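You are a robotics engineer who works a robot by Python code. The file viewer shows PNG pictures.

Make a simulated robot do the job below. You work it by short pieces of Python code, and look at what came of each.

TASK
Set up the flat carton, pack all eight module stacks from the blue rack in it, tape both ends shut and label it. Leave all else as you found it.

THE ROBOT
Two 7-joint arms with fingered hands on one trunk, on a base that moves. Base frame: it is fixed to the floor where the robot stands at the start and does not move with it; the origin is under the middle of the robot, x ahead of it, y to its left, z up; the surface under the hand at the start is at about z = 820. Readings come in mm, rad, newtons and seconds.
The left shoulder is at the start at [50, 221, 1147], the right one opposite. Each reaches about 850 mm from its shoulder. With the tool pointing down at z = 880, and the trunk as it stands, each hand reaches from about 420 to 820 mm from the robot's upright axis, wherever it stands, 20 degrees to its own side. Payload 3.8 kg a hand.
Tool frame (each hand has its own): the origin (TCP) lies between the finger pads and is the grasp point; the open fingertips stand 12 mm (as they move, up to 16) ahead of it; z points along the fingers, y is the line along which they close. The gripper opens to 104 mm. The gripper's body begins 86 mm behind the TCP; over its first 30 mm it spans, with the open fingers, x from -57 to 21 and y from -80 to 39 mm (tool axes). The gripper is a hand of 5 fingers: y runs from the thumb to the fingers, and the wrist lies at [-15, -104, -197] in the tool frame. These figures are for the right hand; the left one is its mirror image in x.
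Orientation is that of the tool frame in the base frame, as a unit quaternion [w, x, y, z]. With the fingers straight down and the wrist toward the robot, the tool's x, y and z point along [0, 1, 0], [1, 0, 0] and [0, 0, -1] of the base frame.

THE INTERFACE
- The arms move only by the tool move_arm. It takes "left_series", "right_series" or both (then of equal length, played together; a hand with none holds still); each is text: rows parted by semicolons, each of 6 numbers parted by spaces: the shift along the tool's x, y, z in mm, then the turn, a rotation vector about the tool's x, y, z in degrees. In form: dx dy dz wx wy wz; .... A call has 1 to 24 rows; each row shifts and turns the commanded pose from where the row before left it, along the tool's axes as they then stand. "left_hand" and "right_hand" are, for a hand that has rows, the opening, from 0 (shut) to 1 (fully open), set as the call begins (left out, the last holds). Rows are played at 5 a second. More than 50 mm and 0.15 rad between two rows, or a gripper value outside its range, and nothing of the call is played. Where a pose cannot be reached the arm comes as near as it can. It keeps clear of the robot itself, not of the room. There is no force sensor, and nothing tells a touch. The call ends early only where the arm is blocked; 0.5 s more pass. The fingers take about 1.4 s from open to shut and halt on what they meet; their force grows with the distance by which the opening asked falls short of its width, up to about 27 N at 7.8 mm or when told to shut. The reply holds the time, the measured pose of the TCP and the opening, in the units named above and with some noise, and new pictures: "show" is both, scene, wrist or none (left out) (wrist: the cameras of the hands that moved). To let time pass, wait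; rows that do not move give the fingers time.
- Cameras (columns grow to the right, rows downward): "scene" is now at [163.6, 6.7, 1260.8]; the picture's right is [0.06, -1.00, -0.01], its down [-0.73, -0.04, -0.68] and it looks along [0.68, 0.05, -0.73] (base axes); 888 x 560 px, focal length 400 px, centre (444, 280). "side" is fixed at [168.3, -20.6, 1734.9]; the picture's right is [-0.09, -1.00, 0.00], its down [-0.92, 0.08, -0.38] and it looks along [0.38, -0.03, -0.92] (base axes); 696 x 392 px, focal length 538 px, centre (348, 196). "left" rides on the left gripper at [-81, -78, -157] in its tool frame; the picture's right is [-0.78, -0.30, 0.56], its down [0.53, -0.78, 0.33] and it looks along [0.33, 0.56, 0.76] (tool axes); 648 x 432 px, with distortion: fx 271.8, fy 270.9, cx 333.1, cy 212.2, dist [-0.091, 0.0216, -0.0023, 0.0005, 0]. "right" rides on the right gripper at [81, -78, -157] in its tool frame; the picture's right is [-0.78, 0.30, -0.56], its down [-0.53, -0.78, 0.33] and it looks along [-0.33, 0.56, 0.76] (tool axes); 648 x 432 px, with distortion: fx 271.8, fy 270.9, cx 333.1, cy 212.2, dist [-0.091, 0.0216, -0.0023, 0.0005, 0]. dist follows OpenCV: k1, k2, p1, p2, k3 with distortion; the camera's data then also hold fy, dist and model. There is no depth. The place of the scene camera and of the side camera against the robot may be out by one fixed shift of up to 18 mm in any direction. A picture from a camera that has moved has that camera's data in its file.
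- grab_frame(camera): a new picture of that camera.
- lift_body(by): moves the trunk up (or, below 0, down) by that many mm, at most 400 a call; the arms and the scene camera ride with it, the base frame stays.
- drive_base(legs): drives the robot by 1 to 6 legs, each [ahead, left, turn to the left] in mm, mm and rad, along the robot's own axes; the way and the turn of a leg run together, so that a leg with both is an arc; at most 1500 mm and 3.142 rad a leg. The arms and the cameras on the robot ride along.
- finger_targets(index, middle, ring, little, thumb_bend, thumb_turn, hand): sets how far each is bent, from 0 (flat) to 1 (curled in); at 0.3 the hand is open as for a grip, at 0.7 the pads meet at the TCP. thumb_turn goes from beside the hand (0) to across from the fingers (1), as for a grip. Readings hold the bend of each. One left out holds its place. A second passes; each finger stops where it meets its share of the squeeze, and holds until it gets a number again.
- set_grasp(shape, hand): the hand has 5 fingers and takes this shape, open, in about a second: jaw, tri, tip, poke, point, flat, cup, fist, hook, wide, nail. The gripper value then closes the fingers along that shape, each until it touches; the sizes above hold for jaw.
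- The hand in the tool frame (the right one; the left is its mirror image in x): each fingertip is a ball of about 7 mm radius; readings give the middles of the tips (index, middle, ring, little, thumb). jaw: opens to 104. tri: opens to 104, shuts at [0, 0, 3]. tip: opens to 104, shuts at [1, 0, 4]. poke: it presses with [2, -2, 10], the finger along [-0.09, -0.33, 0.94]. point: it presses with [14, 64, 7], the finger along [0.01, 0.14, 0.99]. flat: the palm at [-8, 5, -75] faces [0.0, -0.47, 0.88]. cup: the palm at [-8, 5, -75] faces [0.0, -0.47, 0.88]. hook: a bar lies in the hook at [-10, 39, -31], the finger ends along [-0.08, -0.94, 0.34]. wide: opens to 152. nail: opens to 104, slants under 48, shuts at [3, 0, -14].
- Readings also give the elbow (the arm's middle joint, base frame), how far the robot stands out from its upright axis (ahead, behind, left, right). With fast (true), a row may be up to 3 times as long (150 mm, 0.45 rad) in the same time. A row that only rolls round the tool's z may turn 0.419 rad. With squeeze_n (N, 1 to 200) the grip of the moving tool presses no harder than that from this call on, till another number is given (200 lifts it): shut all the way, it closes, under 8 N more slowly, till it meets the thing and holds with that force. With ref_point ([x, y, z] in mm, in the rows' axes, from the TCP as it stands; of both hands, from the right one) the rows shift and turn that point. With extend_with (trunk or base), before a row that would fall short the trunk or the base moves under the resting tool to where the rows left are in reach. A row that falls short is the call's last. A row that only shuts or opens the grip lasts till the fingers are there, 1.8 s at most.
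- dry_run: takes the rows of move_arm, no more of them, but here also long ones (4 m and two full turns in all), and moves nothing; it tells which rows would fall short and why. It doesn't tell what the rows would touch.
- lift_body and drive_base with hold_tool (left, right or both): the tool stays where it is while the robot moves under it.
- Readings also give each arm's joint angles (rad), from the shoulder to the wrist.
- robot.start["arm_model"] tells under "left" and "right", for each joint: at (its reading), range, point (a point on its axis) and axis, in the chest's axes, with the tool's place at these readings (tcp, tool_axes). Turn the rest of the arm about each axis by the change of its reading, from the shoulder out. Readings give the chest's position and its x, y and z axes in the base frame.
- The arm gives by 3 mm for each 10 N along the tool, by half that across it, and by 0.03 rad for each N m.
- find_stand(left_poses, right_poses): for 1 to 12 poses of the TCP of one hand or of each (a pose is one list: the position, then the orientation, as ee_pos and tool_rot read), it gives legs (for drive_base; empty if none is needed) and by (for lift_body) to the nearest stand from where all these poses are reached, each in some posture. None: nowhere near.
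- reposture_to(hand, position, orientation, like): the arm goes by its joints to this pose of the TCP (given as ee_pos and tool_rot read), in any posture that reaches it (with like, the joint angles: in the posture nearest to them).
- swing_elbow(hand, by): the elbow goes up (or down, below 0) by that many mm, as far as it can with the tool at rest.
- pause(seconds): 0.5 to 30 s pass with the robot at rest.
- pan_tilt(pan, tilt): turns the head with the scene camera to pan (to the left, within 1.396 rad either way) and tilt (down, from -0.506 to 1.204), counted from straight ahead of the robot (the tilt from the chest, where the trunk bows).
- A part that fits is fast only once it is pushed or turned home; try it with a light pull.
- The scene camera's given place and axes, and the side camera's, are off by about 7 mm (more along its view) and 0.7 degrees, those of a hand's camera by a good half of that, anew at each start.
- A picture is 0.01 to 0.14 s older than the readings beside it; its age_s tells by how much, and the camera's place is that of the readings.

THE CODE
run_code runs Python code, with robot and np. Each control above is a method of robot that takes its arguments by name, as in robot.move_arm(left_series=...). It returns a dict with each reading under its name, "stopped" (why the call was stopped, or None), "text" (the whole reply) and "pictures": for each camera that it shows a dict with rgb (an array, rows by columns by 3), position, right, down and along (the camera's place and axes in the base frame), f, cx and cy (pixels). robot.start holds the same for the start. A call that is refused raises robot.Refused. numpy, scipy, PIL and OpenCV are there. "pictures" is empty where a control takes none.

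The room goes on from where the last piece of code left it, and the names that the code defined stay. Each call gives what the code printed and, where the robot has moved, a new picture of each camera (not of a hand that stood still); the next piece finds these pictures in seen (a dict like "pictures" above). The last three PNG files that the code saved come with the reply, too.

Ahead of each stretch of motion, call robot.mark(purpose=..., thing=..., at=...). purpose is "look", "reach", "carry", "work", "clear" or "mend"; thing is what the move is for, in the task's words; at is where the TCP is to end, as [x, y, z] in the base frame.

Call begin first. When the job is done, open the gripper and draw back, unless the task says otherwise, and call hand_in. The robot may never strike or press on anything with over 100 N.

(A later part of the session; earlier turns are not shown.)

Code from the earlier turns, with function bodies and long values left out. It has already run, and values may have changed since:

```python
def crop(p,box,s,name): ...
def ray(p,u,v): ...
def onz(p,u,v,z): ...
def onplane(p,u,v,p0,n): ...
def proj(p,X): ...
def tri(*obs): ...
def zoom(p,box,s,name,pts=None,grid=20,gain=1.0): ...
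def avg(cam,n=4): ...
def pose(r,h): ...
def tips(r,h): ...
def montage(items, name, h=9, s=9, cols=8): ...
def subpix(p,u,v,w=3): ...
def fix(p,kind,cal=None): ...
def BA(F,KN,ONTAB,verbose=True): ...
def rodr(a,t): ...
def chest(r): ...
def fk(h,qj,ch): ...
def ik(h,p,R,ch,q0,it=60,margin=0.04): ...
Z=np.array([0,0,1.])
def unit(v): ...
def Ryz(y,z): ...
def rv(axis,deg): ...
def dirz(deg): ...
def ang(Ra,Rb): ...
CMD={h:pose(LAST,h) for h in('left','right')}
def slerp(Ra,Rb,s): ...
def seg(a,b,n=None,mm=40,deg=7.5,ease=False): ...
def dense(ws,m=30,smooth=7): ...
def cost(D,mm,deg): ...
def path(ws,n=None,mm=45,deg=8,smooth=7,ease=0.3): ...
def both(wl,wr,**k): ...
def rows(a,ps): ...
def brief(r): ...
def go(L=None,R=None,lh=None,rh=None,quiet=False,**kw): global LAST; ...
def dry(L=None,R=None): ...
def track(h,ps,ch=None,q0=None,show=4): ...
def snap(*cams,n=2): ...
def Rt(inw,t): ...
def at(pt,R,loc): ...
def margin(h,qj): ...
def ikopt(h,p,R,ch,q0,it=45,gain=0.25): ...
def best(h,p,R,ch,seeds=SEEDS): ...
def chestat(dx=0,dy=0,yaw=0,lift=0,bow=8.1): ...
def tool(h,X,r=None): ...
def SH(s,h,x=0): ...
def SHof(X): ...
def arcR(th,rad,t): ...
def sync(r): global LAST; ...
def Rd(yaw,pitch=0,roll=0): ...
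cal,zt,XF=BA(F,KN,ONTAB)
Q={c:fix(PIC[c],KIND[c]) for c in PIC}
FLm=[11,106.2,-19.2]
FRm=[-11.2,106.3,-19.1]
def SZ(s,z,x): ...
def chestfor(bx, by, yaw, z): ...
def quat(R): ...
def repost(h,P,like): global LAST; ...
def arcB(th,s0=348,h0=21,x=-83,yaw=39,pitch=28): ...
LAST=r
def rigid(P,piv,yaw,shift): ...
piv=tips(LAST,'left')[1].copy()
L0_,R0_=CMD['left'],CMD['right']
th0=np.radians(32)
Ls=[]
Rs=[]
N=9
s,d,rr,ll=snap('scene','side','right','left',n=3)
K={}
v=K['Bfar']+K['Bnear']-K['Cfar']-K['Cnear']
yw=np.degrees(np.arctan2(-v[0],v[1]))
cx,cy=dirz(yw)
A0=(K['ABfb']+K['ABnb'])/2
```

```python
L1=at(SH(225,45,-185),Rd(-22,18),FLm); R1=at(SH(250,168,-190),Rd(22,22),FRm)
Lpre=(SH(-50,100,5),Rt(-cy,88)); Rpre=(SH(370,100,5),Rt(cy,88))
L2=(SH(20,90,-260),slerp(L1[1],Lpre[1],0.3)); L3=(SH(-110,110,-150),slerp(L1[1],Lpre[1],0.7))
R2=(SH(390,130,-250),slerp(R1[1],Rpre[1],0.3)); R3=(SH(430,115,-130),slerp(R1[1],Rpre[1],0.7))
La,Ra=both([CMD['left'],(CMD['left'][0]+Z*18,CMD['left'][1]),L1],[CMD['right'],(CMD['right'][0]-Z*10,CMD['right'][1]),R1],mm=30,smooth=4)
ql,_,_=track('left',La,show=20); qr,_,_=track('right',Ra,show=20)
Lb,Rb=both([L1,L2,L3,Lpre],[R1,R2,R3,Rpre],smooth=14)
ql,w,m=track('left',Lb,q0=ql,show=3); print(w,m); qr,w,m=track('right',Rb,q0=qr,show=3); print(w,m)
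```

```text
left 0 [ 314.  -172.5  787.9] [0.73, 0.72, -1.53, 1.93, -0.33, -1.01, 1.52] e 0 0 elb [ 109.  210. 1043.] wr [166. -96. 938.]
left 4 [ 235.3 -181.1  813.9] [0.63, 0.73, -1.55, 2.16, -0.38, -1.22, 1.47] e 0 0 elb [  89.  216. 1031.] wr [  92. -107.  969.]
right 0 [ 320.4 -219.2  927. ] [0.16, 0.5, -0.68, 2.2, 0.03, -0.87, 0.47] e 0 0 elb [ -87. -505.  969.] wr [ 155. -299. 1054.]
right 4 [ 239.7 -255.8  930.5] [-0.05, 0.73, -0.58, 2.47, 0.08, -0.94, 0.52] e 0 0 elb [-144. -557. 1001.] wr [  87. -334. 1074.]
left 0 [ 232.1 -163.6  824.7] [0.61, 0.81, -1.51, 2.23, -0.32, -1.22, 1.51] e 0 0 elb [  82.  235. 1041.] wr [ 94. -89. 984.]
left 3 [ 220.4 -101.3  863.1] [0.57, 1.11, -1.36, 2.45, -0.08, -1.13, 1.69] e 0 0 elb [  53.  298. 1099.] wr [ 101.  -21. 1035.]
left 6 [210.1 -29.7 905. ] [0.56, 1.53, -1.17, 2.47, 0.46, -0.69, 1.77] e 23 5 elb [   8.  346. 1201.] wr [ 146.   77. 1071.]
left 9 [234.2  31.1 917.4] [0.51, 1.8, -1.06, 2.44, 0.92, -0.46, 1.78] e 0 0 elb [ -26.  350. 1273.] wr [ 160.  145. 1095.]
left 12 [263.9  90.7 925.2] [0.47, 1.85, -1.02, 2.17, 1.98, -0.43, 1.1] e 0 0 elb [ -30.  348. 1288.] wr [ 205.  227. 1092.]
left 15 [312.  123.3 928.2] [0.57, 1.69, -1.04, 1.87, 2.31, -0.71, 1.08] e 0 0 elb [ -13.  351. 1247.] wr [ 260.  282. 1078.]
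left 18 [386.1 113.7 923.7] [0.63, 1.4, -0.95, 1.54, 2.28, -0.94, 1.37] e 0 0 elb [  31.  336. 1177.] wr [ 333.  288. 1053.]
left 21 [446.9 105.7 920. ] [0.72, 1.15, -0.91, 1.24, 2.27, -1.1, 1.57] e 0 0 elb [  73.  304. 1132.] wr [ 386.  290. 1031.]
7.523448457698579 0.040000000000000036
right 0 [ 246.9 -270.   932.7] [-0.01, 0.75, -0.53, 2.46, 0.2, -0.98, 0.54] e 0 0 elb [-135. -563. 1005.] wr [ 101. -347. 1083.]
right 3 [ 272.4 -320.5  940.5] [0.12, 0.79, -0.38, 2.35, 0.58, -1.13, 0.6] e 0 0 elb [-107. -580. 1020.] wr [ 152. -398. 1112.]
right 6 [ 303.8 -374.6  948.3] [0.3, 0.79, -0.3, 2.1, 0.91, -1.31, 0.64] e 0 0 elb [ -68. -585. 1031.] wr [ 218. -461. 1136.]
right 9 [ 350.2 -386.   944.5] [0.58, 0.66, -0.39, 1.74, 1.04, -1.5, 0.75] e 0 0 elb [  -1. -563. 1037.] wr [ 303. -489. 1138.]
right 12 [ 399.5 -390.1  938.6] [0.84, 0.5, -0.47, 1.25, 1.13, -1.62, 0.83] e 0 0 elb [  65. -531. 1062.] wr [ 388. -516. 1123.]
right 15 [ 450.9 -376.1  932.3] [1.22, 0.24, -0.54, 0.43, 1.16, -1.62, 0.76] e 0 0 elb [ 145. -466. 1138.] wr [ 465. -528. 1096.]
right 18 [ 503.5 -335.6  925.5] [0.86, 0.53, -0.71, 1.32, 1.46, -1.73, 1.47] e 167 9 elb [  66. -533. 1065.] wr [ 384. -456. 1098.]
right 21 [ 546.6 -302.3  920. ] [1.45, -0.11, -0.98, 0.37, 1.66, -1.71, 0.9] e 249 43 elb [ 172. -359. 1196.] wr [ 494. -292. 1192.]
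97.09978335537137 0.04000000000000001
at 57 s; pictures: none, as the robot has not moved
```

```python
def chain(pts,rs,k=2):
    o=[]
    for a,b,ra,rb in zip(pts[:-1],pts[1:],rs[:-1],rs[1:]):
        for f in np.arange(k)/k: o.append(list(np.array(a)*(1-f)+np.array(b)*f)+[ra*(1-f)+rb*f])
    return o+[list(pts[-1])+[rs[-1]]]
def handmodel(h,shape='jaw',o=1.0):
    S=[];N=[]
    def add(n,l): S.extend(l); N.extend([n]*len(l))
    for x in(6,-16,-42): add('palm',[[x,y,z,15] for y,z in[(24,-77),(0,-90),(-22,-102),(-36,-112)]])
    add('wrist',[[-15,-55,-132,36],[-15,-75,-160,38],[-15,-104,-197,58]])
    add('cam',[[86,-86,-168,24],[55,-86,-170,12],[30,-86,-172,12]])
    I=lambda a,b,c:np.array([np.interp(o,[0,.25,.6,1],[2*a[i]-0.7*b[i]-0.3*a[i] if False else a[i]+(a[i]-b[i])*.7,a[i],b[i],c[i]]) for i in range(len(a))])
    if shape=='jaw':
        fg={'idx':[(9,31,-72),I((6,30,-34),(7,44,-36),(8,57,-42)),I((5,25.3,-11),(6,41.4,-11),(6,60,-13)),I((6,19.7,4.3),(6,38.2,4.2),(6,58.6,3))],
            'mid':[(-11,32,-72),I((-11,43,-31),(-11,52,-33),(-11,62,-39)),I((-11,36.8,-7),(-11,47.2,-10),(-11,64,-12)),I((-11,19.7,3.8),(-11,38.2,4.2),(-11,59.3,4.3))],
            'ring':[(-30,29,-74),I((-29,43,-35),(-29,51,-37),(-29,62,-42)),I((-28,37,-11),(-28,47,-14),(-28,64,-16)),I((-27,21.7,.3),(-27,38.4,0),(-28,60,0))],
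            'lit':[(-48,20,-80),I((-49,33,-46),(-47,39,-46),(-47,48,-52)),I((-46,31,-26),(-45,43,-27),(-45,56,-33)),I((-43,23,-12),(-43,41,-13),(-43,57.6,-19))]}
        th=[(3,-28,-92),I((0,-38.7,-51),(0,-43,-51),(0,-48,-53)),I((0,-31.3,-15),(0,-44.5,-17),(0,-58,-18)),I((0,-20.3,3.4),(0,-39.6,2.8),(0,-59.5,2))]
    else:
        fg={'idx':[(9,31,-72),(13,68,-56),(13,87,-40),(11.5,96,-24)],'mid':[(-11,32,-72),(-11,73,-54),(-11,95,-36),(-11,106,-19)],'ring':[(-30,29,-74),(-31,68,-57),(-32,88,-40),(-33,97.5,-24.5)],'lit':[(-48,20,-80),(-52,50,-66),(-54,66,-52),(-55,75,-35)]}
        th=[(18,-25,-95),(36,5,-76),(41,38,-58),(41.6,56,-48)]
    for k,v in fg.items(): add(k,chain(v,[10,9,8,7]))
    add('thumb',chain(th,[15,12,10,8]))
    S=np.array(S,float)
    if h=='left': S[:,0]*=-1
    return S,N
def rectdist(P,o,a,b,th=1.5):
    la,lb=np.linalg.norm(a),np.linalg.norm(b); Dv=P-o
    u=np.clip(Dv@a/la,0,la); v=np.clip(Dv@b/lb,0,lb)
    return np.linalg.norm(Dv-np.outer(u,a/la)-np.outer(v,b/lb),axis=1)-th
def boxdist(P,c,R,hs):
    q=np.abs((P-c)@R)-hs; return np.linalg.norm(np.maximum(q,0),axis=1)+np.minimum(q.max(1),0)
tx,ty=dirz(-7.31); RT=np.stack([tx,ty,Z],1); T0=np.array([355,-337.2,820.])
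def TB(a,b,z=820): return T0+tx*a+ty*b+Z*(z-820)
def TBof(X): X=np.atleast_2d(X)-T0; return np.stack([X@tx,X@ty,X[:,2]+820],1)
print(TBof([XF['signBR'],XF['signBL'],XF['faTL'],XF['faBL'],XF['labBL'],XF['labTR'],[717.4,-111.6,820],[702,-228.8,820],XF['rackNR'],[635.8,543,878],[592.7,431.9,879],[651.5,251.9,867]]))
X=onplane(Q['S3'],415.5,77.5,XF['signBR'],np.cross(XF['signBL']-XF['signBR'],XF['faTL']-XF['faBL'])); print('sign top',TBof(X))
ENV={'table':('box',TB(319,675,805),RT,np.array([319,675,15.])),'table2':('box',TB(319,-640,805),RT,np.array([299,600,15.])),
 'sign':('rect',XF['signBR'],XF['signBL']-XF['signBR'],X-XF['signBR']),'disp':('box',TB(385,211,858),RT,np.array([75,60,38.])),
 'gunh':('box',np.array([634.5,311,851]),rv(Z,7.7),np.array([12,65,17.])),'roll':('box',np.array([593,432,850]),np.eye(3),np.array([57,57,30.])),'roller':('box',np.array([630,535,850]),np.eye(3),np.array([20,20,30.])),
 'rack':('box',TB(243,1195,855),RT,np.array([210,150,35.]))}
def clear(h,ps,obst,shape='jaw',o=1.0,top=3,skip=()):
    S,N=handmodel(h,shape,o); res={}
    for i,(p,R) in enumerate(ps):
        Pw=p+S[:,:3]@R.T
        for k,ob in obst.items():
            dd=(boxdist(Pw,*ob[1:]) if ob[0]=='box' else rectdist(Pw,*ob[1:]))-S[:,3]
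            for j in range(len(N)):
                if N[j] in skip: dd[j]=999
            j=dd.argmin()
            if k not in res or dd[j]<res[k][0]: res[k]=(round(float(dd[j])),N[j],i)
    print(h,'clear:',sorted([(v,k) for k,v in res.items()])[:top])
def carton(O,ex,es,eh,th=90,fn=(0,0,0,0),ff=(0,0,0,0),L=259,W=179,H=50,FL=90):
    # O: middle of fold A; ex tube axis (far), es along DA, eh up; flaps (DA,CD,BC,AB), degrees outward, near and far
    t=np.radians(th); w=es*np.cos(t)*W+eh*np.sin(t)*W; V=[O,O+es*L,O+es*L+w,O+w]; ctr=np.mean(V,0); ob={}
    for i,nm in enumerate(['DA','CD','BC','AB']):
        a,b=V[i],V[(i+1)%4]; e=b-a; n=unit(np.cross(e,ex)); n=n if n@((a+b)/2-ctr)>0 else -n; hh=H+(0.5 if i%2==0 else -2)
        ob[nm]=('rect',a-ex*hh,e,ex*2*hh)
        for tag,sg,fa in(('n',-1,fn[i]),('f',1,ff[i])):
            ob[nm+tag]=('rect',a+sg*ex*hh+unit(e)*3,e-unit(e)*6,FL*(sg*ex*np.cos(np.radians(fa))+n*np.sin(np.radians(fa))))
    return ob
CT=carton(SH(2,3,4),cx,-cy,Z,68,fn=(0,0,20,0))
L1=at(SH(205,45,-165),Rd(-25,18),FLm); R1=at(SH(255,165,-170),Rd(22,20),FRm)
L3=(SH(-100,130,-120),slerp(L1[1],Lpre[1],0.65)); L2=(SH(30,70,-250),slerp(L1[1],Lpre[1],0.22))
R3=(SH(420,135,-150),slerp(R1[1],Rpre[1],0.6)); R2=(SH(400,130,-245),slerp(R1[1],Rpre[1],0.2))
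Lb,Rb=both([CMD['left'],(CMD['left'][0]+Z*20,CMD['left'][1]),L1,L2,L3],[CMD['right'],(CMD['right'][0]-Z*10,CMD['right'][1]),R1,R2,R3],smooth=8,mm=40)
ql,w,m=track('left',Lb,show=3); qr,w,m=track('right',Rb,show=3)
clear('left',Lb[1:],{**ENV,**CT},'flat',top=4); clear('right',Rb[1:],{**ENV,**CT},'flat',top=4)
```

```text
[[ 297.3  307.4  825.3]
 [ 298.1  728.3  824. ]
 [ 336.2  464.9  894.1]
 [ 300.   464.6  837.5]
 [ 294.8  248.6  895. ]
 [ 409.1  172.2  896. ]
 [ 330.7  269.9  820. ]
 [ 330.4  151.7  820. ]
 [  29.7 1043.5  819.6]
 [ 166.5  908.8  878. ]
 [ 137.9  793.1  879. ]
 [ 219.1  622.   867. ]]
sign top [[ 460.6  311.1 1080.9]]
left 0 [ 307.9 -169.1  792.2] [0.72, 0.74, -1.54, 1.96, -0.33, -1.02, 1.51] e 0 0 elb [ 107.  216. 1046.] wr [161. -92. 943.]
left 3 [ 244.3 -126.5  830.2] [0.66, 0.98, -1.51, 2.28, -0.26, -1.06, 1.54] e 0 0 elb [  76.  272. 1077.] wr [112. -44. 991.]
left 6 [222.4 -47.1 880.7] [0.63, 1.4, -1.35, 2.47, 0.07, -0.81, 1.75] e 11 1 elb [  25.  336. 1168.] wr [ 124.   47. 1046.]
left 9 [246.3  13.9 907.7] [0.66, 1.68, -1.21, 2.44, 0.64, -0.55, 1.74] e 0 0 elb [ -14.  352. 1239.] wr [ 160.  119. 1086.]
left 12 [278.8  67.2 928.1] [0.64, 1.76, -1.09, 2.23, 1.52, -0.47, 1.27] e 0 0 elb [ -26.  352. 1263.] wr [ 211.  191. 1102.]
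left 15 [306.2 112.4 945.3] [0.7, 1.75, -1.1, 2.01, 2.06, -0.63, 1.02] e 0 0 elb [ -26.  352. 1260.] wr [ 249.  254. 1109.]
left 16 [313.6 124.6 950. ] [0.72, 1.74, -1.11, 1.94, 2.15, -0.7, 1.0] e 0 0 elb [ -25.  352. 1257.] wr [ 259.  271. 1110.]
right 0 [ 317.5 -222.3  928.1] [0.16, 0.51, -0.67, 2.22, 0.05, -0.89, 0.47] e 0 0 elb [ -87. -509.  971.] wr [ 154. -302. 1058.]
right 3 [ 266.  -275.   933.3] [0.07, 0.73, -0.54, 2.4, 0.27, -1.02, 0.5] e 0 0 elb [-115. -561. 1003.] wr [ 123. -350. 1088.]
right 6 [ 300. -363.  946.] [0.2, 0.85, -0.32, 2.22, 0.77, -1.12, 0.5] e 0 0 elb [ -92. -594. 1036.] wr [ 186. -440. 1123.]
right 9 [ 336.7 -389.9  951.3] [0.46, 0.76, -0.37, 1.94, 0.97, -1.35, 0.59] e 0 0 elb [ -35. -582. 1040.] wr [ 259. -476. 1143.]
right 12 [ 371.  -388.8  953.1] [0.69, 0.63, -0.44, 1.63, 1.06, -1.52, 0.72] e 0 0 elb [  22. -559. 1049.] wr [ 329. -492. 1147.]
right 15 [ 400.  -387.9  954.6] [0.86, 0.53, -0.5, 1.31, 1.14, -1.61, 0.81] e 0 0 elb [  65. -537. 1069.] wr [ 385. -508. 1143.]
right 16 [ 407.9 -387.6  955. ] [0.91, 0.5, -0.52, 1.21, 1.16, -1.63, 0.83] e 0 0 elb [  77. -531. 1076.] wr [ 399. -513. 1140.]
left clear: [((-5, 'mid', 6), 'ABn'), ((24, 'mid', 0), 'DAn'), ((29, 'mid', 0), 'table'), ((39, 'idx', 0), 'CDn')]
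right clear: [((17, 'mid', 0), 'BCn'), ((17, 'mid', 3), 'CDn'), ((65, 'ring', 15), 'table2'), ((77, 'mid', 0), 'BC')]
at 57 s; pictures: none, as the robot has not moved
```

```python
L1=at(SH(200,42,-165),Rd(-30,16),FLm); L2=at(SH(-25,45,-178),Rd(-32,14,-12),FLm); L3=(SH(-100,130,-120),slerp(L2[1],Lpre[1],0.6))
Lb,Rb=both([CMD['left'],(CMD['left'][0]+Z*20,CMD['left'][1]),L1,L2,L3],[CMD['right'],(CMD['right'][0]-Z*10,CMD['right'][1]),R1,R2,R3],smooth=7,mm=40)
ql,w,m=track('left',Lb,show=3); print(w,m); qr,w,m=track('right',Rb,show=0); print(w,m)
clear('left',Lb[1:],{**ENV,**CT},'flat',top=4); clear('right',Rb[1:],{**ENV,**CT},'flat',top=4)
ch=chestfor(20,-70,3,1231)
Lc,Rc=both([L3,(SH(-85,110,-30),slerp(L3[1],Lpre[1],.7)),Lpre],[R3,(SH(410,110,-40),slerp(R3[1],Rpre[1],.7)),Rpre])
ql=ik('left',*L3,ch,ql)[0]; qr=ik('right',*R3,ch,qr)[0]
ql,w,m=track('left',Lc,ch,ql,show=4); qr,w,m=track('right',Rc,ch,qr,show=4)
clear('left',Lc,{**ENV,**CT},'jaw',top=4); clear('right',Rc,{**ENV,**CT},'jaw',top=4)
```

```text
left 0 [ 309.1 -167.6  792.4] [0.73, 0.75, -1.54, 1.96, -0.31, -1.0, 1.5] e 0 0 elb [ 108.  218. 1048.] wr [164. -89. 944.]
left 3 [ 244.7 -117.4  815.2] [0.7, 1.03, -1.57, 2.24, -0.29, -0.9, 1.44] e 0 0 elb [  75.  282. 1090.] wr [121. -24. 976.]
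left 6 [211.9 -19.  819.7] [0.58, 1.44, -1.53, 2.34, -0.52, -0.55, 1.73] e 0 0 elb [  11.  341. 1173.] wr [100.  89. 981.]
left 9 [188.7  76.2 831.2] [0.58, 1.76, -1.58, 2.28, -1.36, -0.26, 2.75] e 0 0 elb [ -34.  354. 1253.] wr [ 92. 198. 992.]
left 12 [224.1  89.9 864.9] [0.77, 1.81, -1.55, 2.23, -1.06, 0.05, 2.94] e 0 0 elb [ -47.  354. 1261.] wr [ 144.  219. 1029.]
left 15 [258.1 103.1 897.2] [0.23, 1.86, -0.92, 2.12, -0.52, 0.21, 2.95] e 0 0 elb [ -14.  345. 1294.] wr [ 193.  243. 1060.]
left 18 [288.6 114.9 926.2] [-0.18, 2.01, -0.54, 2.0, -0.02, 0.38, 2.95] e 0 0 elb [  27.  323. 1332.] wr [ 233.  266. 1082.]
left 21 [313.6 124.6 950. ] [-0.42, 2.22, -0.43, 1.88, 0.4, 0.58, 2.95] e 0 0 elb [  71.  287. 1366.] wr [ 263.  285. 1098.]
0.08803710046314289 0.041379339007355576
0.003642081608186023 0.11158851842305983
left clear: [((22, 'mid', 0), 'DAn'), ((23, 'lit', 5), 'ABn'), ((26, 'mid', 0), 'table'), ((39, 'idx', 0), 'CDn')]
right clear: [((11, 'mid', 0), 'BCn'), ((15, 'mid', 5), 'CDn'), ((65, 'ring', 20), 'table2'), ((68, 'mid', 0), 'BC')]
left 0 [325.1 125.5 947.5] [-0.44, 2.27, -0.28, 2.31, 0.55, 0.27, 2.82] e 0 0 elb [ 137.  387. 1374.] wr [ 275.  288. 1092.]
left 4 [386.9 130.1 933.9] [-0.76, 2.53, -0.16, 2.07, 1.01, 0.61, 2.96] e 3 2 elb [ 220.  336. 1367.] wr [ 325.  306. 1056.]
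left 8 [446.9 105.7 920. ] [-0.94, 2.53, 0.02, 2.04, 1.46, 0.58, 2.96] e 18 13 elb [ 245.  333. 1331.] wr [ 330.  263. 1020.]
right 0 [ 421.  -383.1  951.9] [-0.04, 1.25, 0.06, 1.79, 1.7, -1.39, 0.91] e 0 0 elb [  94. -565. 1137.] wr [ 419. -515. 1133.]
right 4 [ 492.  -358.8  934.9] [0.61, 0.95, -0.43, 1.28, 1.68, -1.66, 1.11] e 0 0 elb [ 188. -513. 1090.] wr [ 517. -523. 1085.]
right 8 [ 546.6 -302.3  920. ] [0.87, 0.68, -0.57, 0.83, 1.71, -1.75, 1.3] e 0 0 elb [ 255. -450. 1081.] wr [ 578. -494. 1031.]
left clear: [((28, 'mid', 8), 'table'), ((52, 'mid', 8), 'AB'), ((54, 'mid', 8), 'DA'), ((59, 'ring', 8), 'ABn')]
right clear: [((28, 'mid', 8), 'table'), ((30, 'thumb', 8), 'BC'), ((30, 'thumb', 8), 'CD'), ((40, 'ring', 6), 'table2')]
at 57 s; pictures: none, as the robot has not moved
```

```python
def minclear(h,ps,obst,shape='jaw',o=1.0):
    S,N=handmodel(h,shape,o); m=999
    for p,R in ps:
        Pw=p+S[:,:3]@R.T
        for ob in obst.values(): m=min(m,((boxdist(Pw,*ob[1:]) if ob[0]=='box' else rectdist(Pw,*ob[1:]))-S[:,3]).min())
    return m
res=[]
for yaw in(-30,-15):
  for pitch in(-15,0):
    for roll in(-15,-40):
      for hh in(20,60):
        L2=at(SH(-20,hh,-185),Rd(yaw,pitch,roll),FLm); L3=(SH(-100,120,-120),slerp(L2[1],Lpre[1],0.6))
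        Lb=path([CMD['left'],(CMD['left'][0]+Z*20,CMD['left'][1]),L1,L2,L3],smooth=7,mm=40)
        ql,w,m=track('left',Lb,show=0); c=minclear('left',Lb[2:],{**ENV,**CT},'flat')
        Lc=path([L3,(SH(-85,110,-30),slerp(L3[1],Lpre[1],.7)),Lpre]); q2,w2,m2=track('left',Lc,ch,ik('left',*L3,ch,ql)[0],show=0)
        print(yaw,pitch,roll,hh,len(Lb),'w %.1f m %.2f c %.0f | w %.1f m %.2f'%(w,m,c,w2,m2),np.round(q2,2))
```

```text
-30 -15 -15 20 21 w 0.0 m 0.13 c 19 | w 0.0 m 0.38 [ 0.9  1.3 -1.4  1.8  2.2 -0.7  1.8]
-30 -15 -15 60 22 w 0.0 m 0.07 c 20 | w 0.0 m 0.38 [ 0.9  1.3 -1.3  1.8  2.2 -0.7  1.8]
-30 -15 -40 20 21 w 0.0 m 0.22 c 15 | w 0.0 m 0.44 [ 1.1  1.3 -1.5  1.8  2.2 -0.7  1.8]
-30 -15 -40 60 21 w 0.0 m 0.18 c 15 | w 0.0 m 0.44 [ 1.   1.3 -1.4  1.8  2.2 -0.7  1.8]
-30 0 -15 20 21 w 0.1 m 0.05 c 25 | w 13.0 m 0.04 [-0.9  2.5  0.   2.   1.5  0.6  3. ]
-30 0 -15 60 21 w 0.0 m 0.05 c 25 | w 13.0 m 0.04 [-0.9  2.5  0.   2.   1.5  0.6  3. ]
-30 0 -40 20 20 w 0.1 m 0.04 c 22 | w 13.0 m 0.04 [-0.9  2.5  0.   2.   1.5  0.6  3. ]
-30 0 -40 60 20 w 0.1 m 0.10 c 22 | w 13.0 m 0.04 [-0.9  2.5  0.   2.   1.5  0.6  3. ]
-15 -15 -15 20 20 w 0.0 m 0.06 c 28 | w 0.0 m 0.33 [ 0.9  1.3 -1.3  1.8  2.2 -0.7  1.8]
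-15 -15 -15 60 20 w 2.8 m 0.04 c 29 | w 0.0 m 0.33 [ 0.8  1.2 -1.2  1.8  2.1 -0.8  1.8]
-15 -15 -40 20 20 w 0.0 m 0.19 c 24 | w 0.0 m 0.37 [ 0.9  1.3 -1.3  1.8  2.2 -0.7  1.8]
-15 -15 -40 60 20 w 0.0 m 0.13 c 22 | w 0.0 m 0.37 [ 0.9  1.3 -1.3  1.8  2.2 -0.7  1.8]
-15 0 -15 20 20 w 0.0 m 0.08 c 32 | w 0.0 m 0.24 [ 0.5  1.2 -0.8  1.8  2.  -0.9  1.9]
-15 0 -15 60 20 w 4.0 m 0.04 c 31 | w 13.0 m 0.04 [-0.9  2.5  0.   2.   1.5  0.6  3. ]
-15 0 -40 20 19 w 0.1 m 0.04 c 31 | w 13.0 m 0.04 [-0.9  2.5  0.   2.   1.5  0.6  3. ]
-15 0 -40 60 19 w 0.1 m 0.04 c 30 | w 13.0 m 0.04 [-0.9  2.5  0.   2.   1.5  0.6  3. ]
at 57 s; pictures: none, as the robot has not moved
```

```python
L2=at(SH(-20,20,-185),Rd(-15,-15,-40),FLm); L3=(SH(-100,120,-120),slerp(L2[1],Lpre[1],0.6))
Lb,Rb=both([CMD['left'],(CMD['left'][0]+Z*20,CMD['left'][1]),L1,L2,L3],[CMD['right'],(CMD['right'][0]-Z*10,CMD['right'][1]),R1,R2,R3],smooth=7,mm=40)
clear('left',[L3],{**ENV,**CT},'jaw'); clear('right',[R3],{**ENV,**CT},'jaw')
robot.mark(purpose="reach",thing="the carton's short walls",at=[float(x) for x in Rpre[0]])
go(Lb,Rb)
def drive_to(x,y,yawdeg,hold=None):
    global LAST
    bx,by,bh=LAST['robot x, y, heading']; dx,dy=x-bx,y-by; dh=np.radians(yawdeg)-bh
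    a=bh+dh/2; k=(dh/2)/np.sin(dh/2) if abs(dh)>1e-3 else 1
    leg=[float(k*(dx*np.cos(a)+dy*np.sin(a))),float(k*(-dx*np.sin(a)+dy*np.cos(a))),float(dh)]
    r=robot.drive_base(legs=[leg],**({'hold_tool':hold} if hold else {})); LAST=r
    for h in('left','right'):
        if hold not in(h,'both'): CMD[h]=pose(r,h)
    extra=[l for l in r['text'].split('\n') if not any(l.startswith(k+':') for k in r)]
    if extra: print('NOTE',extra)
    brief(r); return r
if not LAST['stopped']:
    r=robot.set_grasp(shape='jaw',hand='left'); r=robot.set_grasp(shape='jaw',hand='right'); LAST=r
    drive_to(20,-70,3,'both')
```

```text
left clear: [((89, 'mid', 0), 'table'), ((104, 'idx', 0), 'ABn'), ((110, 'idx', 0), 'DAn')]
right clear: [((76, 'ring', 0), 'table2'), ((80, 'thumb', 0), 'CDn'), ((87, 'thumb', 0), 'BCn')]
left [314.3 124.7 939. ] err [ 0.7  0.1 -1. ] 0.3deg w 38.3 q [1.0, 1.59, -1.45, 1.67, 2.53, -0.92, 0.67] elb [3.0, 347.0, 1219.0]
right [ 406.8 -387.5  955.4] err [-1.1  0.1  0.4] 0.5deg w 95.9 q [0.88, 0.45, -0.43, 1.21, 1.09, -1.68, 0.81] elb [80.0, -522.0, 1069.0]
t 62.4 stopped None chest [-128.4, -152.6, 1233.1] base [-118.3, -151.8, -0.131]
left [311.9 125.8 939. ] err [-1.7  1.2 -1. ] 0.3deg w 97.7 q [0.91, 1.64, -1.45, 2.18, 2.25, -0.65, 0.9] elb [31.0, 442.0, 1225.0]
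right [ 405.6 -386.   954.6] err [-2.3  1.6 -0.4] 0.3deg w 104.0 q [-0.04, 0.89, 0.3, 1.88, 1.37, -1.7, 0.86] elb [84.0, -522.0, 1053.0]
t 68.5 stopped None chest [8.5, -74.0, 1233.5] base [20.9, -72.7, 0.053]
at 69 s; pictures: scene, right, left, side
```

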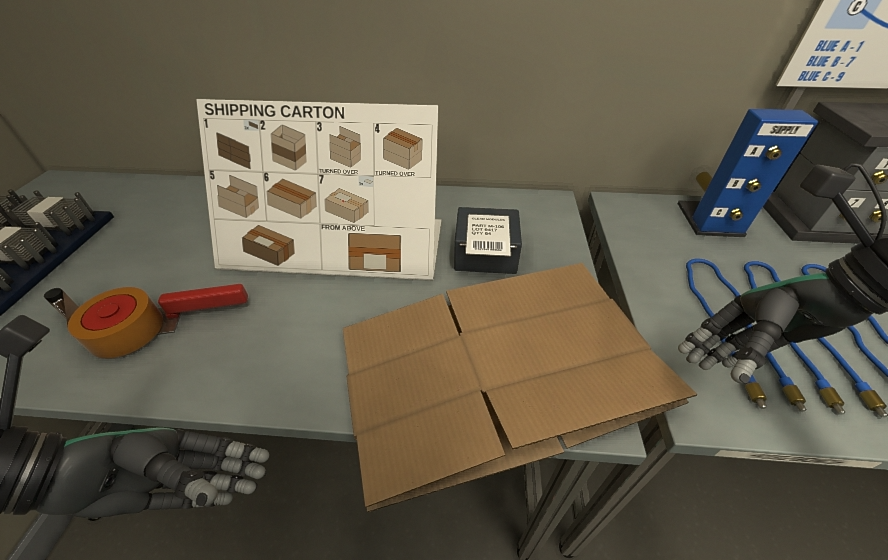

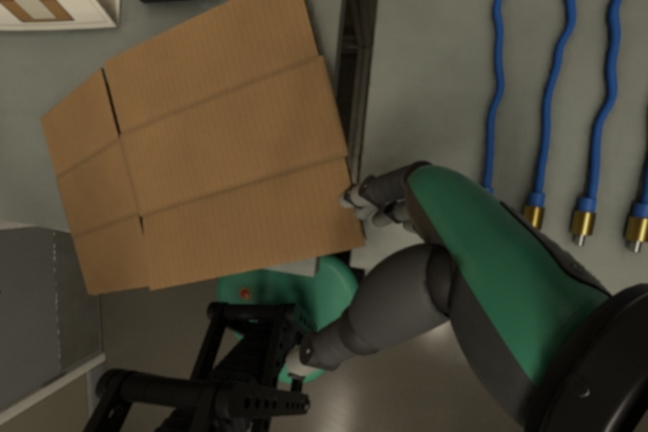

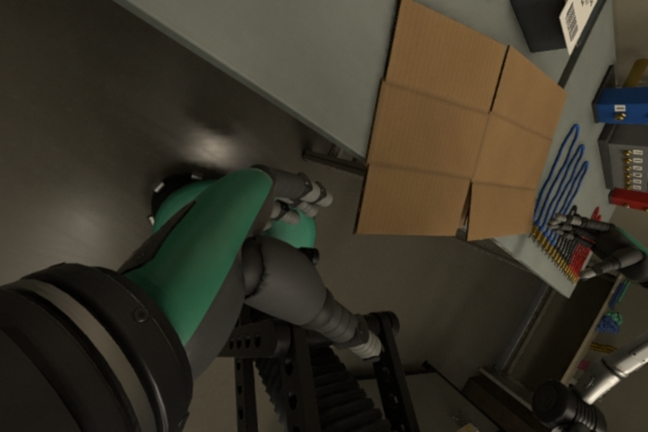

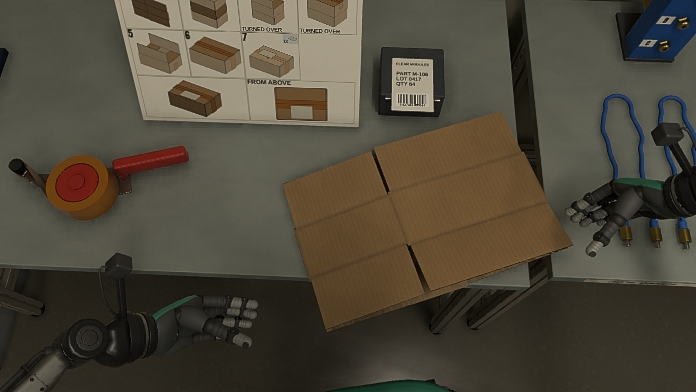

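```python
s,d,rr,ll=snap('scene','side','right','left',n=3)
zoom(s,(330,250,710,520),3.6,'a.png',gain=1.5,grid=10)
zoom(d,(270,100,590,340),4.2,'b.png',gain=1.6,grid=10)
zoom(ll,(340,0,590,260),4.4,'c.png',gain=1.8,grid=10)
```

```text
at 73 s; pictures: a.png, b.png, c.png
```

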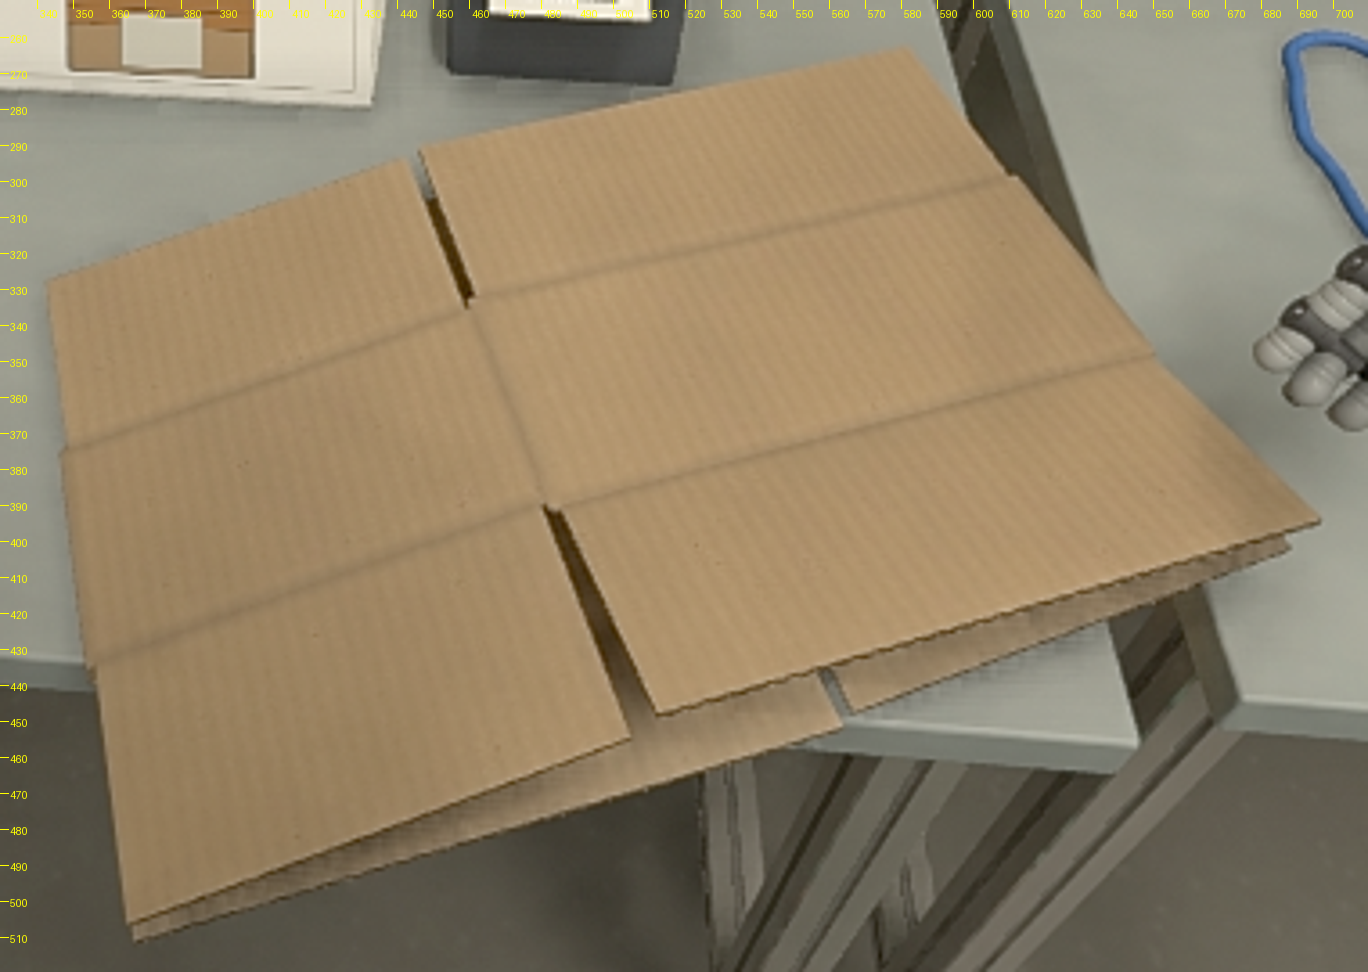

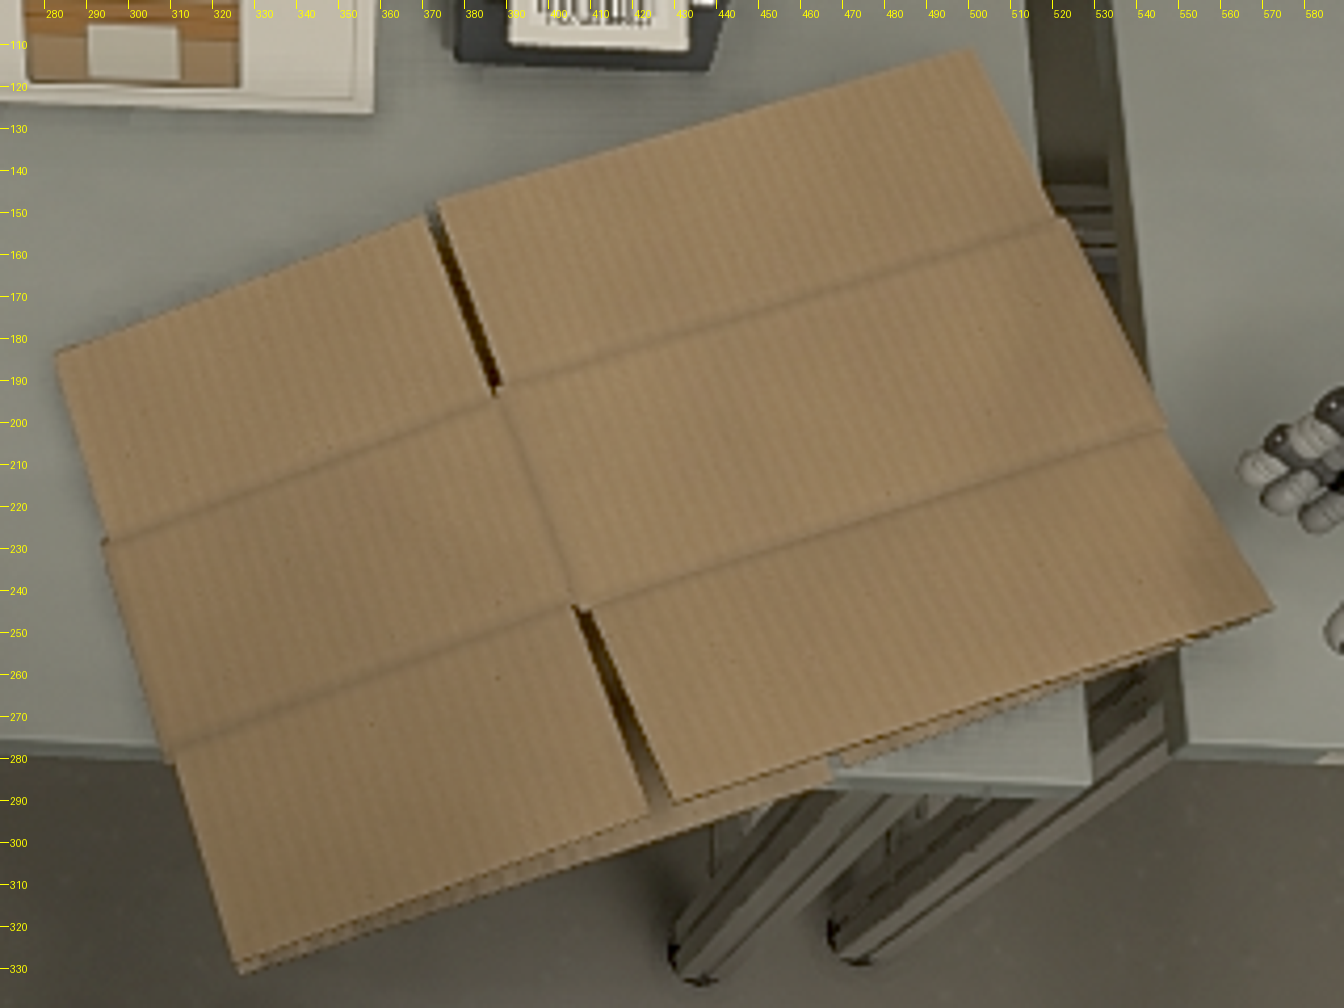

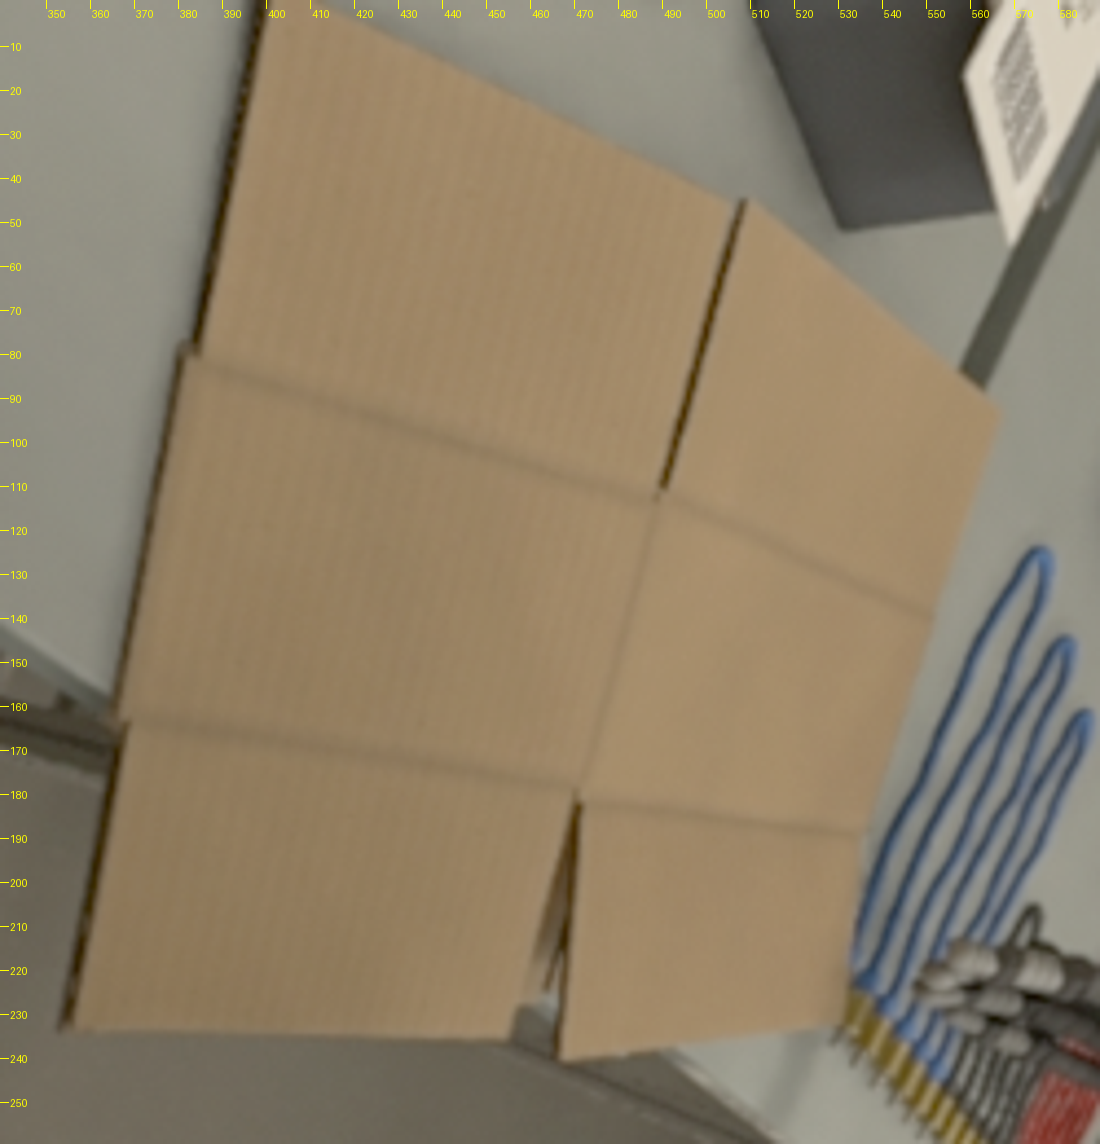

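```python
K={}
for nm,o in[('Afar',[(s,346.5,374.5),(d,293,228),(ll,381,78)]),('Anear',[(s,353.5,435),(d,308,278),(ll,366,162)]),('Bfar',[(s,459.5,334),(d,386.5,193),(ll,489,112)]),('Bnear',[(s,481,390),(d,405.5,243.5),(ll,470,180)]),('Cfar',[(s,612,298),(d,523.5,151),(ll,552,139)]),('Cnear',[(s,651,348),(d,547,201),(ll,536,189)]),
 ('lipL',[(s,512,447.5),(d,429.3,290.5),(ll,466.5,240)]),('lipR',[(s,696.5,393.5),(d,572.5,243.5)]),('ABc',[(s,504,454),(d,423,293.5)]),('DAc',[(s,563,451.5),(d,467.5,284.5)]),('FR',[(s,582,262.3),(d,500.5,110.7),(ll,567,92)]),('FL',[(s,343,327.5),(d,282.3,183.3)]),('NL',[(s,365,505.5),(d,324.5,328.5)])]:
    K[nm],e=tri(*o); print(nm,K[nm],e)
v=K['Afar']+K['Anear']-K['Cfar']-K['Cnear']; yw=np.degrees(np.arctan2(-v[0],v[1])); print(yw)
cx,cy=dirz(yw); A0=(K['Afar']+K['Anear'])/2; A0[2]=820
for k in K: print(k,SHof(K[k]))
print(SHof(XF['tabNR']),SHof(XF['tab2NL']),SHof([XF['labBL'],XF['labBR'],XF['signBR']]))
```

```text
Afar [493.5  64.1 821.4] [0.7, 0.5, 1.2]
Anear [398.7  42.1 823.8] [0.3, 1.1, 1.4]
Bfar [ 532.4 -107.2  859.5] [1.1, 1.1, 0.1]
Bnear [ 436.4 -129.3  859.3] [1.2, 1.2, 0.9]
Cfar [ 597.  -365.4  857.2] [0.4, 1.5, 1.8]
Cnear [ 494.9 -386.5  858.6] [1.4, 1.2, 1.7]
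lipL [ 349.8 -155.   878. ] [0.9, 0.8, 0.1]
lipR [ 407.8 -402.4  878.8] [0.6, 0.6]
ABc [ 348.6 -146.6  864.1] [1.0, 1.0]
DAc [ 367.6 -232.4  816. ] [0.5, 0.5]
FR [ 683.7 -339.3  859.7] [1.2, 1.8, 1.8]
FL [580.7  79.8 827.1] [0.0, 0.0]
NL [312.8  19.  822.3] [0.6, 0.6]
13.104750635152472
Afar [[ 0.1  1.4 48.7]]
Anear [[ -0.1   3.8 -48.7]]
Bfar [[175.7  39.5  47.7]]
Bnear [[175.4  39.3 -50.8]]
Cfar [[441.8  37.2  52.1]]
Cnear [[439.2  38.6 -52.1]]
lipL [[ 180.8   58.  -140.9]]
lipR [[ 435.    58.8 -140.6]]
ABc [[ 172.4   44.1 -140.2]]
DAc [[ 260.2   -4.  -141.2]]
FR [[436.1  39.7 142.4]]
FL [[  4.5   7.1 137.2]]
NL [[   2.9    2.3 -137.6]]
[[ 359.4   -0.7 -177.1]] [[ 404.8   -0.1 -172.5]] [[229.3  75.  185.8]
 [301.7  74.1 159.6]
 [175.1   5.3 208.6]]
at 73 s; pictures: none, as the robot has not moved
```

```python
JL=[11,59.3,4.3]; JR=[-11,59.3,4.3]
Lstop=at(SH(-5,24,-8),Rt(-cy,90),JL)
def sA(th): t=np.radians(th); return max(-3,-5+(10-21*np.cos(t))/np.sin(t))
def Rpush(th,inter=0):
    t=np.radians(th); rho=np.interp(th,[11,30,50,70,90],[165,160,140,112,85]); tt=np.interp(th,[11,50,90],[76,80,90])
    return at(SH(sA(th)+259+rho*np.cos(t)+10*np.sin(t)-inter,3+rho*np.sin(t)-10*np.cos(t),-8),Rt(cy,tt),JR)
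Rs0=at(SH(462,18,-8),Rt(cy,76),JR); Rs1=at(SH(424,18,-8),Rt(cy,76),JR)
CT=carton(SH(0,3,0),cx,-cy,Z,11,fn=(0,0,12,0))
Lw=[CMD['left'],(SH(-70,105,-40),slerp(CMD['left'][1],Lstop[1],.7)),(Lstop[0]+cy*20+Z*5,Lstop[1]),Lstop]
Rw=[CMD['right'],(SH(500,115,-50),slerp(CMD['right'][1],Rs0[1],.7)),(Rs0[0]-cy*12+Z*10,Rs0[1]),Rs0,Rs1]
La,Ra=both(Lw,Rw,mm=35,smooth=5)
ql,_,_=track('left',La,show=5); qr,_,_=track('right',Ra,show=4)
clear('left',La,{**ENV,**CT}); clear('right',Ra,{**ENV,**CT})
ths=[14,20,28,37,46,55,64,72,79,85,90]
track('right',[Rpush(t) for t in ths],q0=qr,show=5)
for t in ths[::2]: clear('right',[Rpush(t)],{**ENV,**carton(SH(sA(t),3,0),cx,-cy,Z,t,fn=(0,0,12,0))},top=3)
```

```text
left 0 [324.5 122.9 937.9] [0.91, 1.59, -1.43, 2.14, 2.25, -0.67, 0.99] e 0 0 elb [  40.  442. 1220.] wr [ 294.  310. 1057.]
left 5 [402.4 105.7 921.4] [0.91, 1.36, -1.4, 1.93, 2.27, -0.69, 1.5] e 0 0 elb [  91.  432. 1177.] wr [ 351.  296. 1028.]
left 8 [446.9  62.8 903.3] [0.93, 1.17, -1.4, 1.82, 2.18, -0.64, 1.78] e 0 0 elb [ 134.  412. 1143.] wr [ 387.  252. 1008.]
right 0 [ 424.3 -396.8  951.8] [0.05, 0.93, 0.22, 1.76, 1.41, -1.69, 0.9] e 0 0 elb [ 100. -528. 1061.] wr [ 421. -526. 1134.]
right 4 [ 512.7 -440.6  933. ] [0.73, 0.86, -0.28, 0.98, 1.4, -1.83, 1.01] e 0 0 elb [ 216. -500. 1093.] wr [ 531. -594. 1095.]
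right 8 [ 542.9 -349.3  896.6] [0.78, 0.69, -0.39, 0.91, 1.42, -1.76, 1.3] e 0 0 elb [ 242. -461. 1074.] wr [ 566. -515. 1046.]
left clear: [((11, 'mid', 8), 'table'), ((13, 'mid', 8), 'AB'), ((13, 'mid', 8), 'DA')]
right clear: [((7, 'idx', 8), 'BC'), ((7, 'idx', 8), 'CD'), ((9, 'mid', 7), 'table2')]
right 0 [ 541.5 -343.5  911.7] [0.77, 0.71, -0.39, 0.98, 1.45, -1.77, 1.35] e 0 0 elb [ 239. -465. 1075.] wr [ 565. -510. 1060.]
right 5 [ 525.1 -273.2  985.5] [0.72, 0.77, -0.41, 1.31, 1.65, -1.76, 1.65] e 0 0 elb [ 226. -478. 1075.] wr [ 551. -451. 1119.]
right 10 [ 512.1 -217.3  967.3] [0.65, 0.72, -0.46, 1.35, 1.76, -1.63, 1.66] e 0 0 elb [ 218. -467. 1056.] wr [ 542. -413. 1072.]
right clear: [((1, 'idx', 0), 'CD'), ((2, 'idx', 0), 'BC'), ((8, 'lit', 0), 'CDn')]
right clear: [((1, 'idx', 0), 'CD'), ((6, 'idx', 0), 'BC'), ((10, 'lit', 0), 'CDn')]
right clear: [((2, 'mid', 0), 'CD'), ((15, 'lit', 0), 'CDn'), ((18, 'lit', 0), 'BC')]
right clear: [((2, 'mid', 0), 'CD'), ((18, 'ring', 0), 'CDn'), ((32, 'idx', 0), 'CDf')]
right clear: [((2, 'mid', 0), 'CD'), ((19, 'ring', 0), 'CDn'), ((28, 'thumb', 0), 'BC')]
right clear: [((2, 'mid', 0), 'CD'), ((18, 'thumb', 0), 'BC'), ((19, 'ring', 0), 'CDn')]
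at 73 s; pictures: none, as the robot has not moved
```

```python
robot.mark(purpose="mend",thing="the carton's short walls, as it sank flat again",at=[float(x) for x in Rs1[0]])
go(La,Ra,lh=1,rh=1)
print(LAST['left_fingertips'],SHof(tips(LAST,'left')),SHof(tips(LAST,'right')))
robot.mark(purpose="work",thing="open the flat carton",at=[float(x) for x in Rpush(90)[0]])
go(R=[Rpush(t) for t in ths[:7]])
```

```text
left [447.2  63.5 902.1] err [ 0.3  0.7 -1.2] 0.2deg w 97.7 q [0.96, 1.18, -1.44, 1.82, 2.21, -0.63, 1.76] elb [133.0, 413.0, 1146.0]
right [ 542.8 -346.4  894.9] err [-0.1  2.9 -1.7] 0.5deg w 104.0 q [0.75, 0.63, -0.26, 0.92, 1.29, -1.82, 1.29] elb [243.0, -448.0, 1062.0]
t 75.0 stopped None chest [9.8, -72.7, 1232.2] base [20.8, -72.8, 0.053]
[[-6.0, 59.1, 2.2], [11.0, 59.5, 3.4], [27.8, 59.5, -0.3], [43.0, 57.0, -19.3], [-0.1, -59.4, 0.9]] [[ -7.5  23.    9.4]
 [ -6.3  22.6  -7.6]
 [-10.   22.6 -24.4]
 [-29.   25.1 -39.6]
 [ -9.1 141.5   3.5]] [[422.8  16.7   9. ]
 [420.7  17.1  -7.4]
 [426.8  17.1 -23.9]
 [443.   24.1 -39.5]
 [394.2 132.7   3.8]]
left [446.2  67.1 902.1] err [-0.7  4.3 -1.2] 0.1deg w 97.3 q [0.96, 1.18, -1.44, 1.82, 2.21, -0.63, 1.76] elb [133.0, 413.0, 1145.0]
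right [ 518.8 -250.8  987.9] err [-1.7  2.5  1.7] 0.5deg w 101.1 q [0.66, 0.69, -0.3, 1.37, 1.59, -1.79, 1.7] elb [225.0, -462.0, 1053.0]
t 77.0 stopped None chest [9.5, -73.6, 1232.2] base [20.8, -72.7, 0.053]
at 77 s; pictures: scene, right, left, side
```

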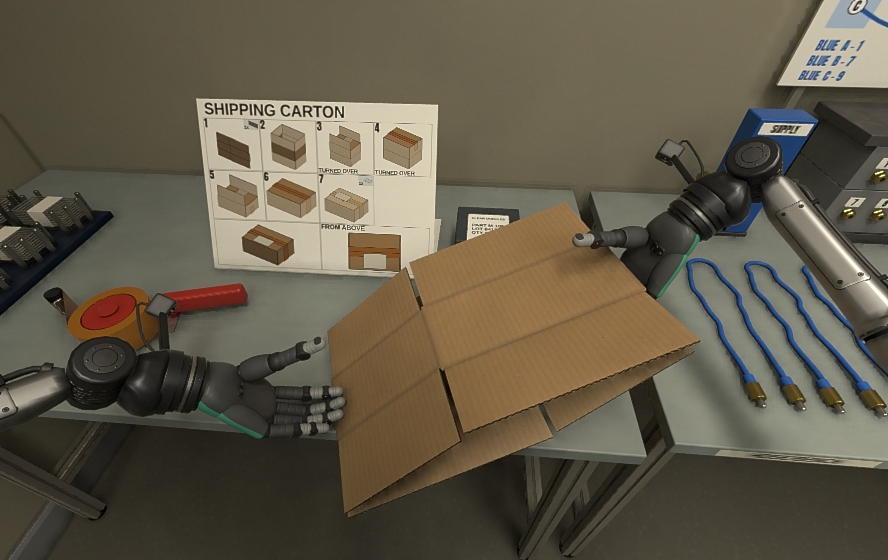

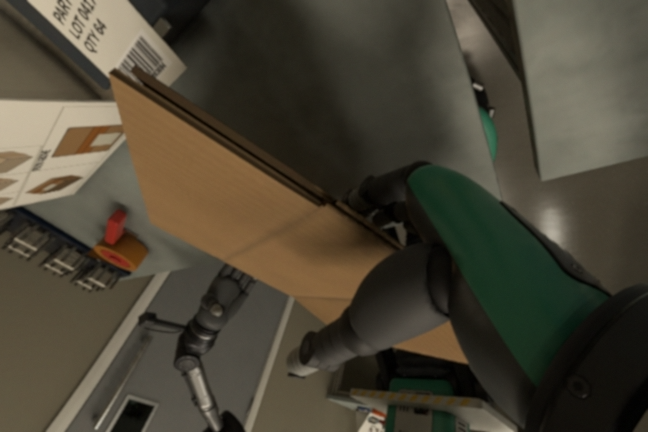

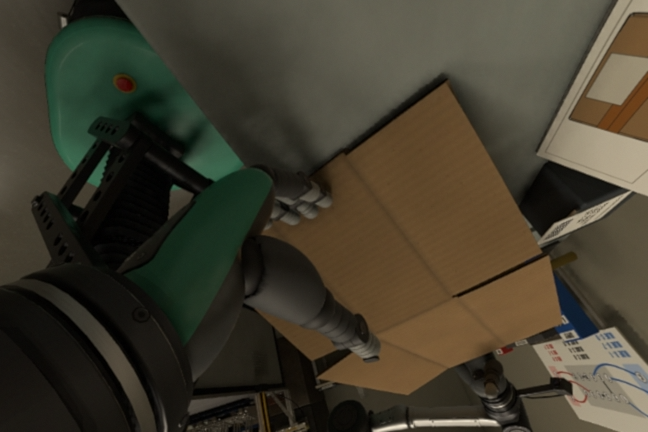

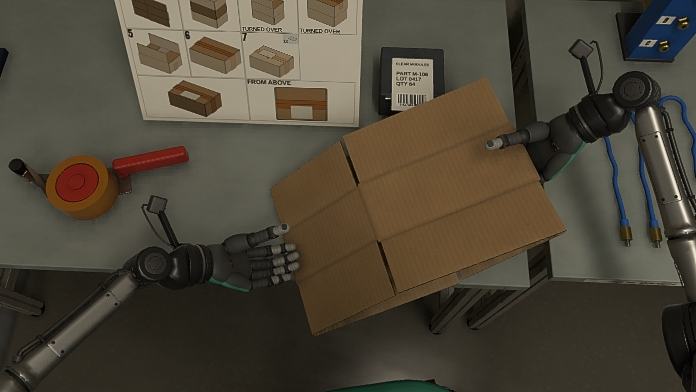

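```python
s,d,rr,ll=snap('scene','side','right','left',n=3)
zoom(s,(300,190,720,525),3.2,'a.png',gain=1.5,grid=10)
zoom(d,(255,65,600,345),3.9,'b.png',gain=1.6,grid=10)
zoom(rr,(260,120,480,300),5,'c.png',gain=2.2,grid=10,pts=proj(rr,tips(LAST,'right')))
print(SHof(tips(LAST,'left')),SHof(tips(LAST,'right')))
```

```text
[[-10.6  24.5   9.4]
 [ -8.8  24.8  -8.2]
 [-14.   22.6 -24.5]
 [-32.9  25.1 -39.7]
 [-12.6 141.5   3.4]] [[313.9 116.7   8.2]
 [314.6 109.3  -8.9]
 [320.6 108.5 -25.5]
 [337.5 113.3 -41.2]
 [303.1 227.4   2. ]]
at 78 s; pictures: a.png, b.png, c.png
```

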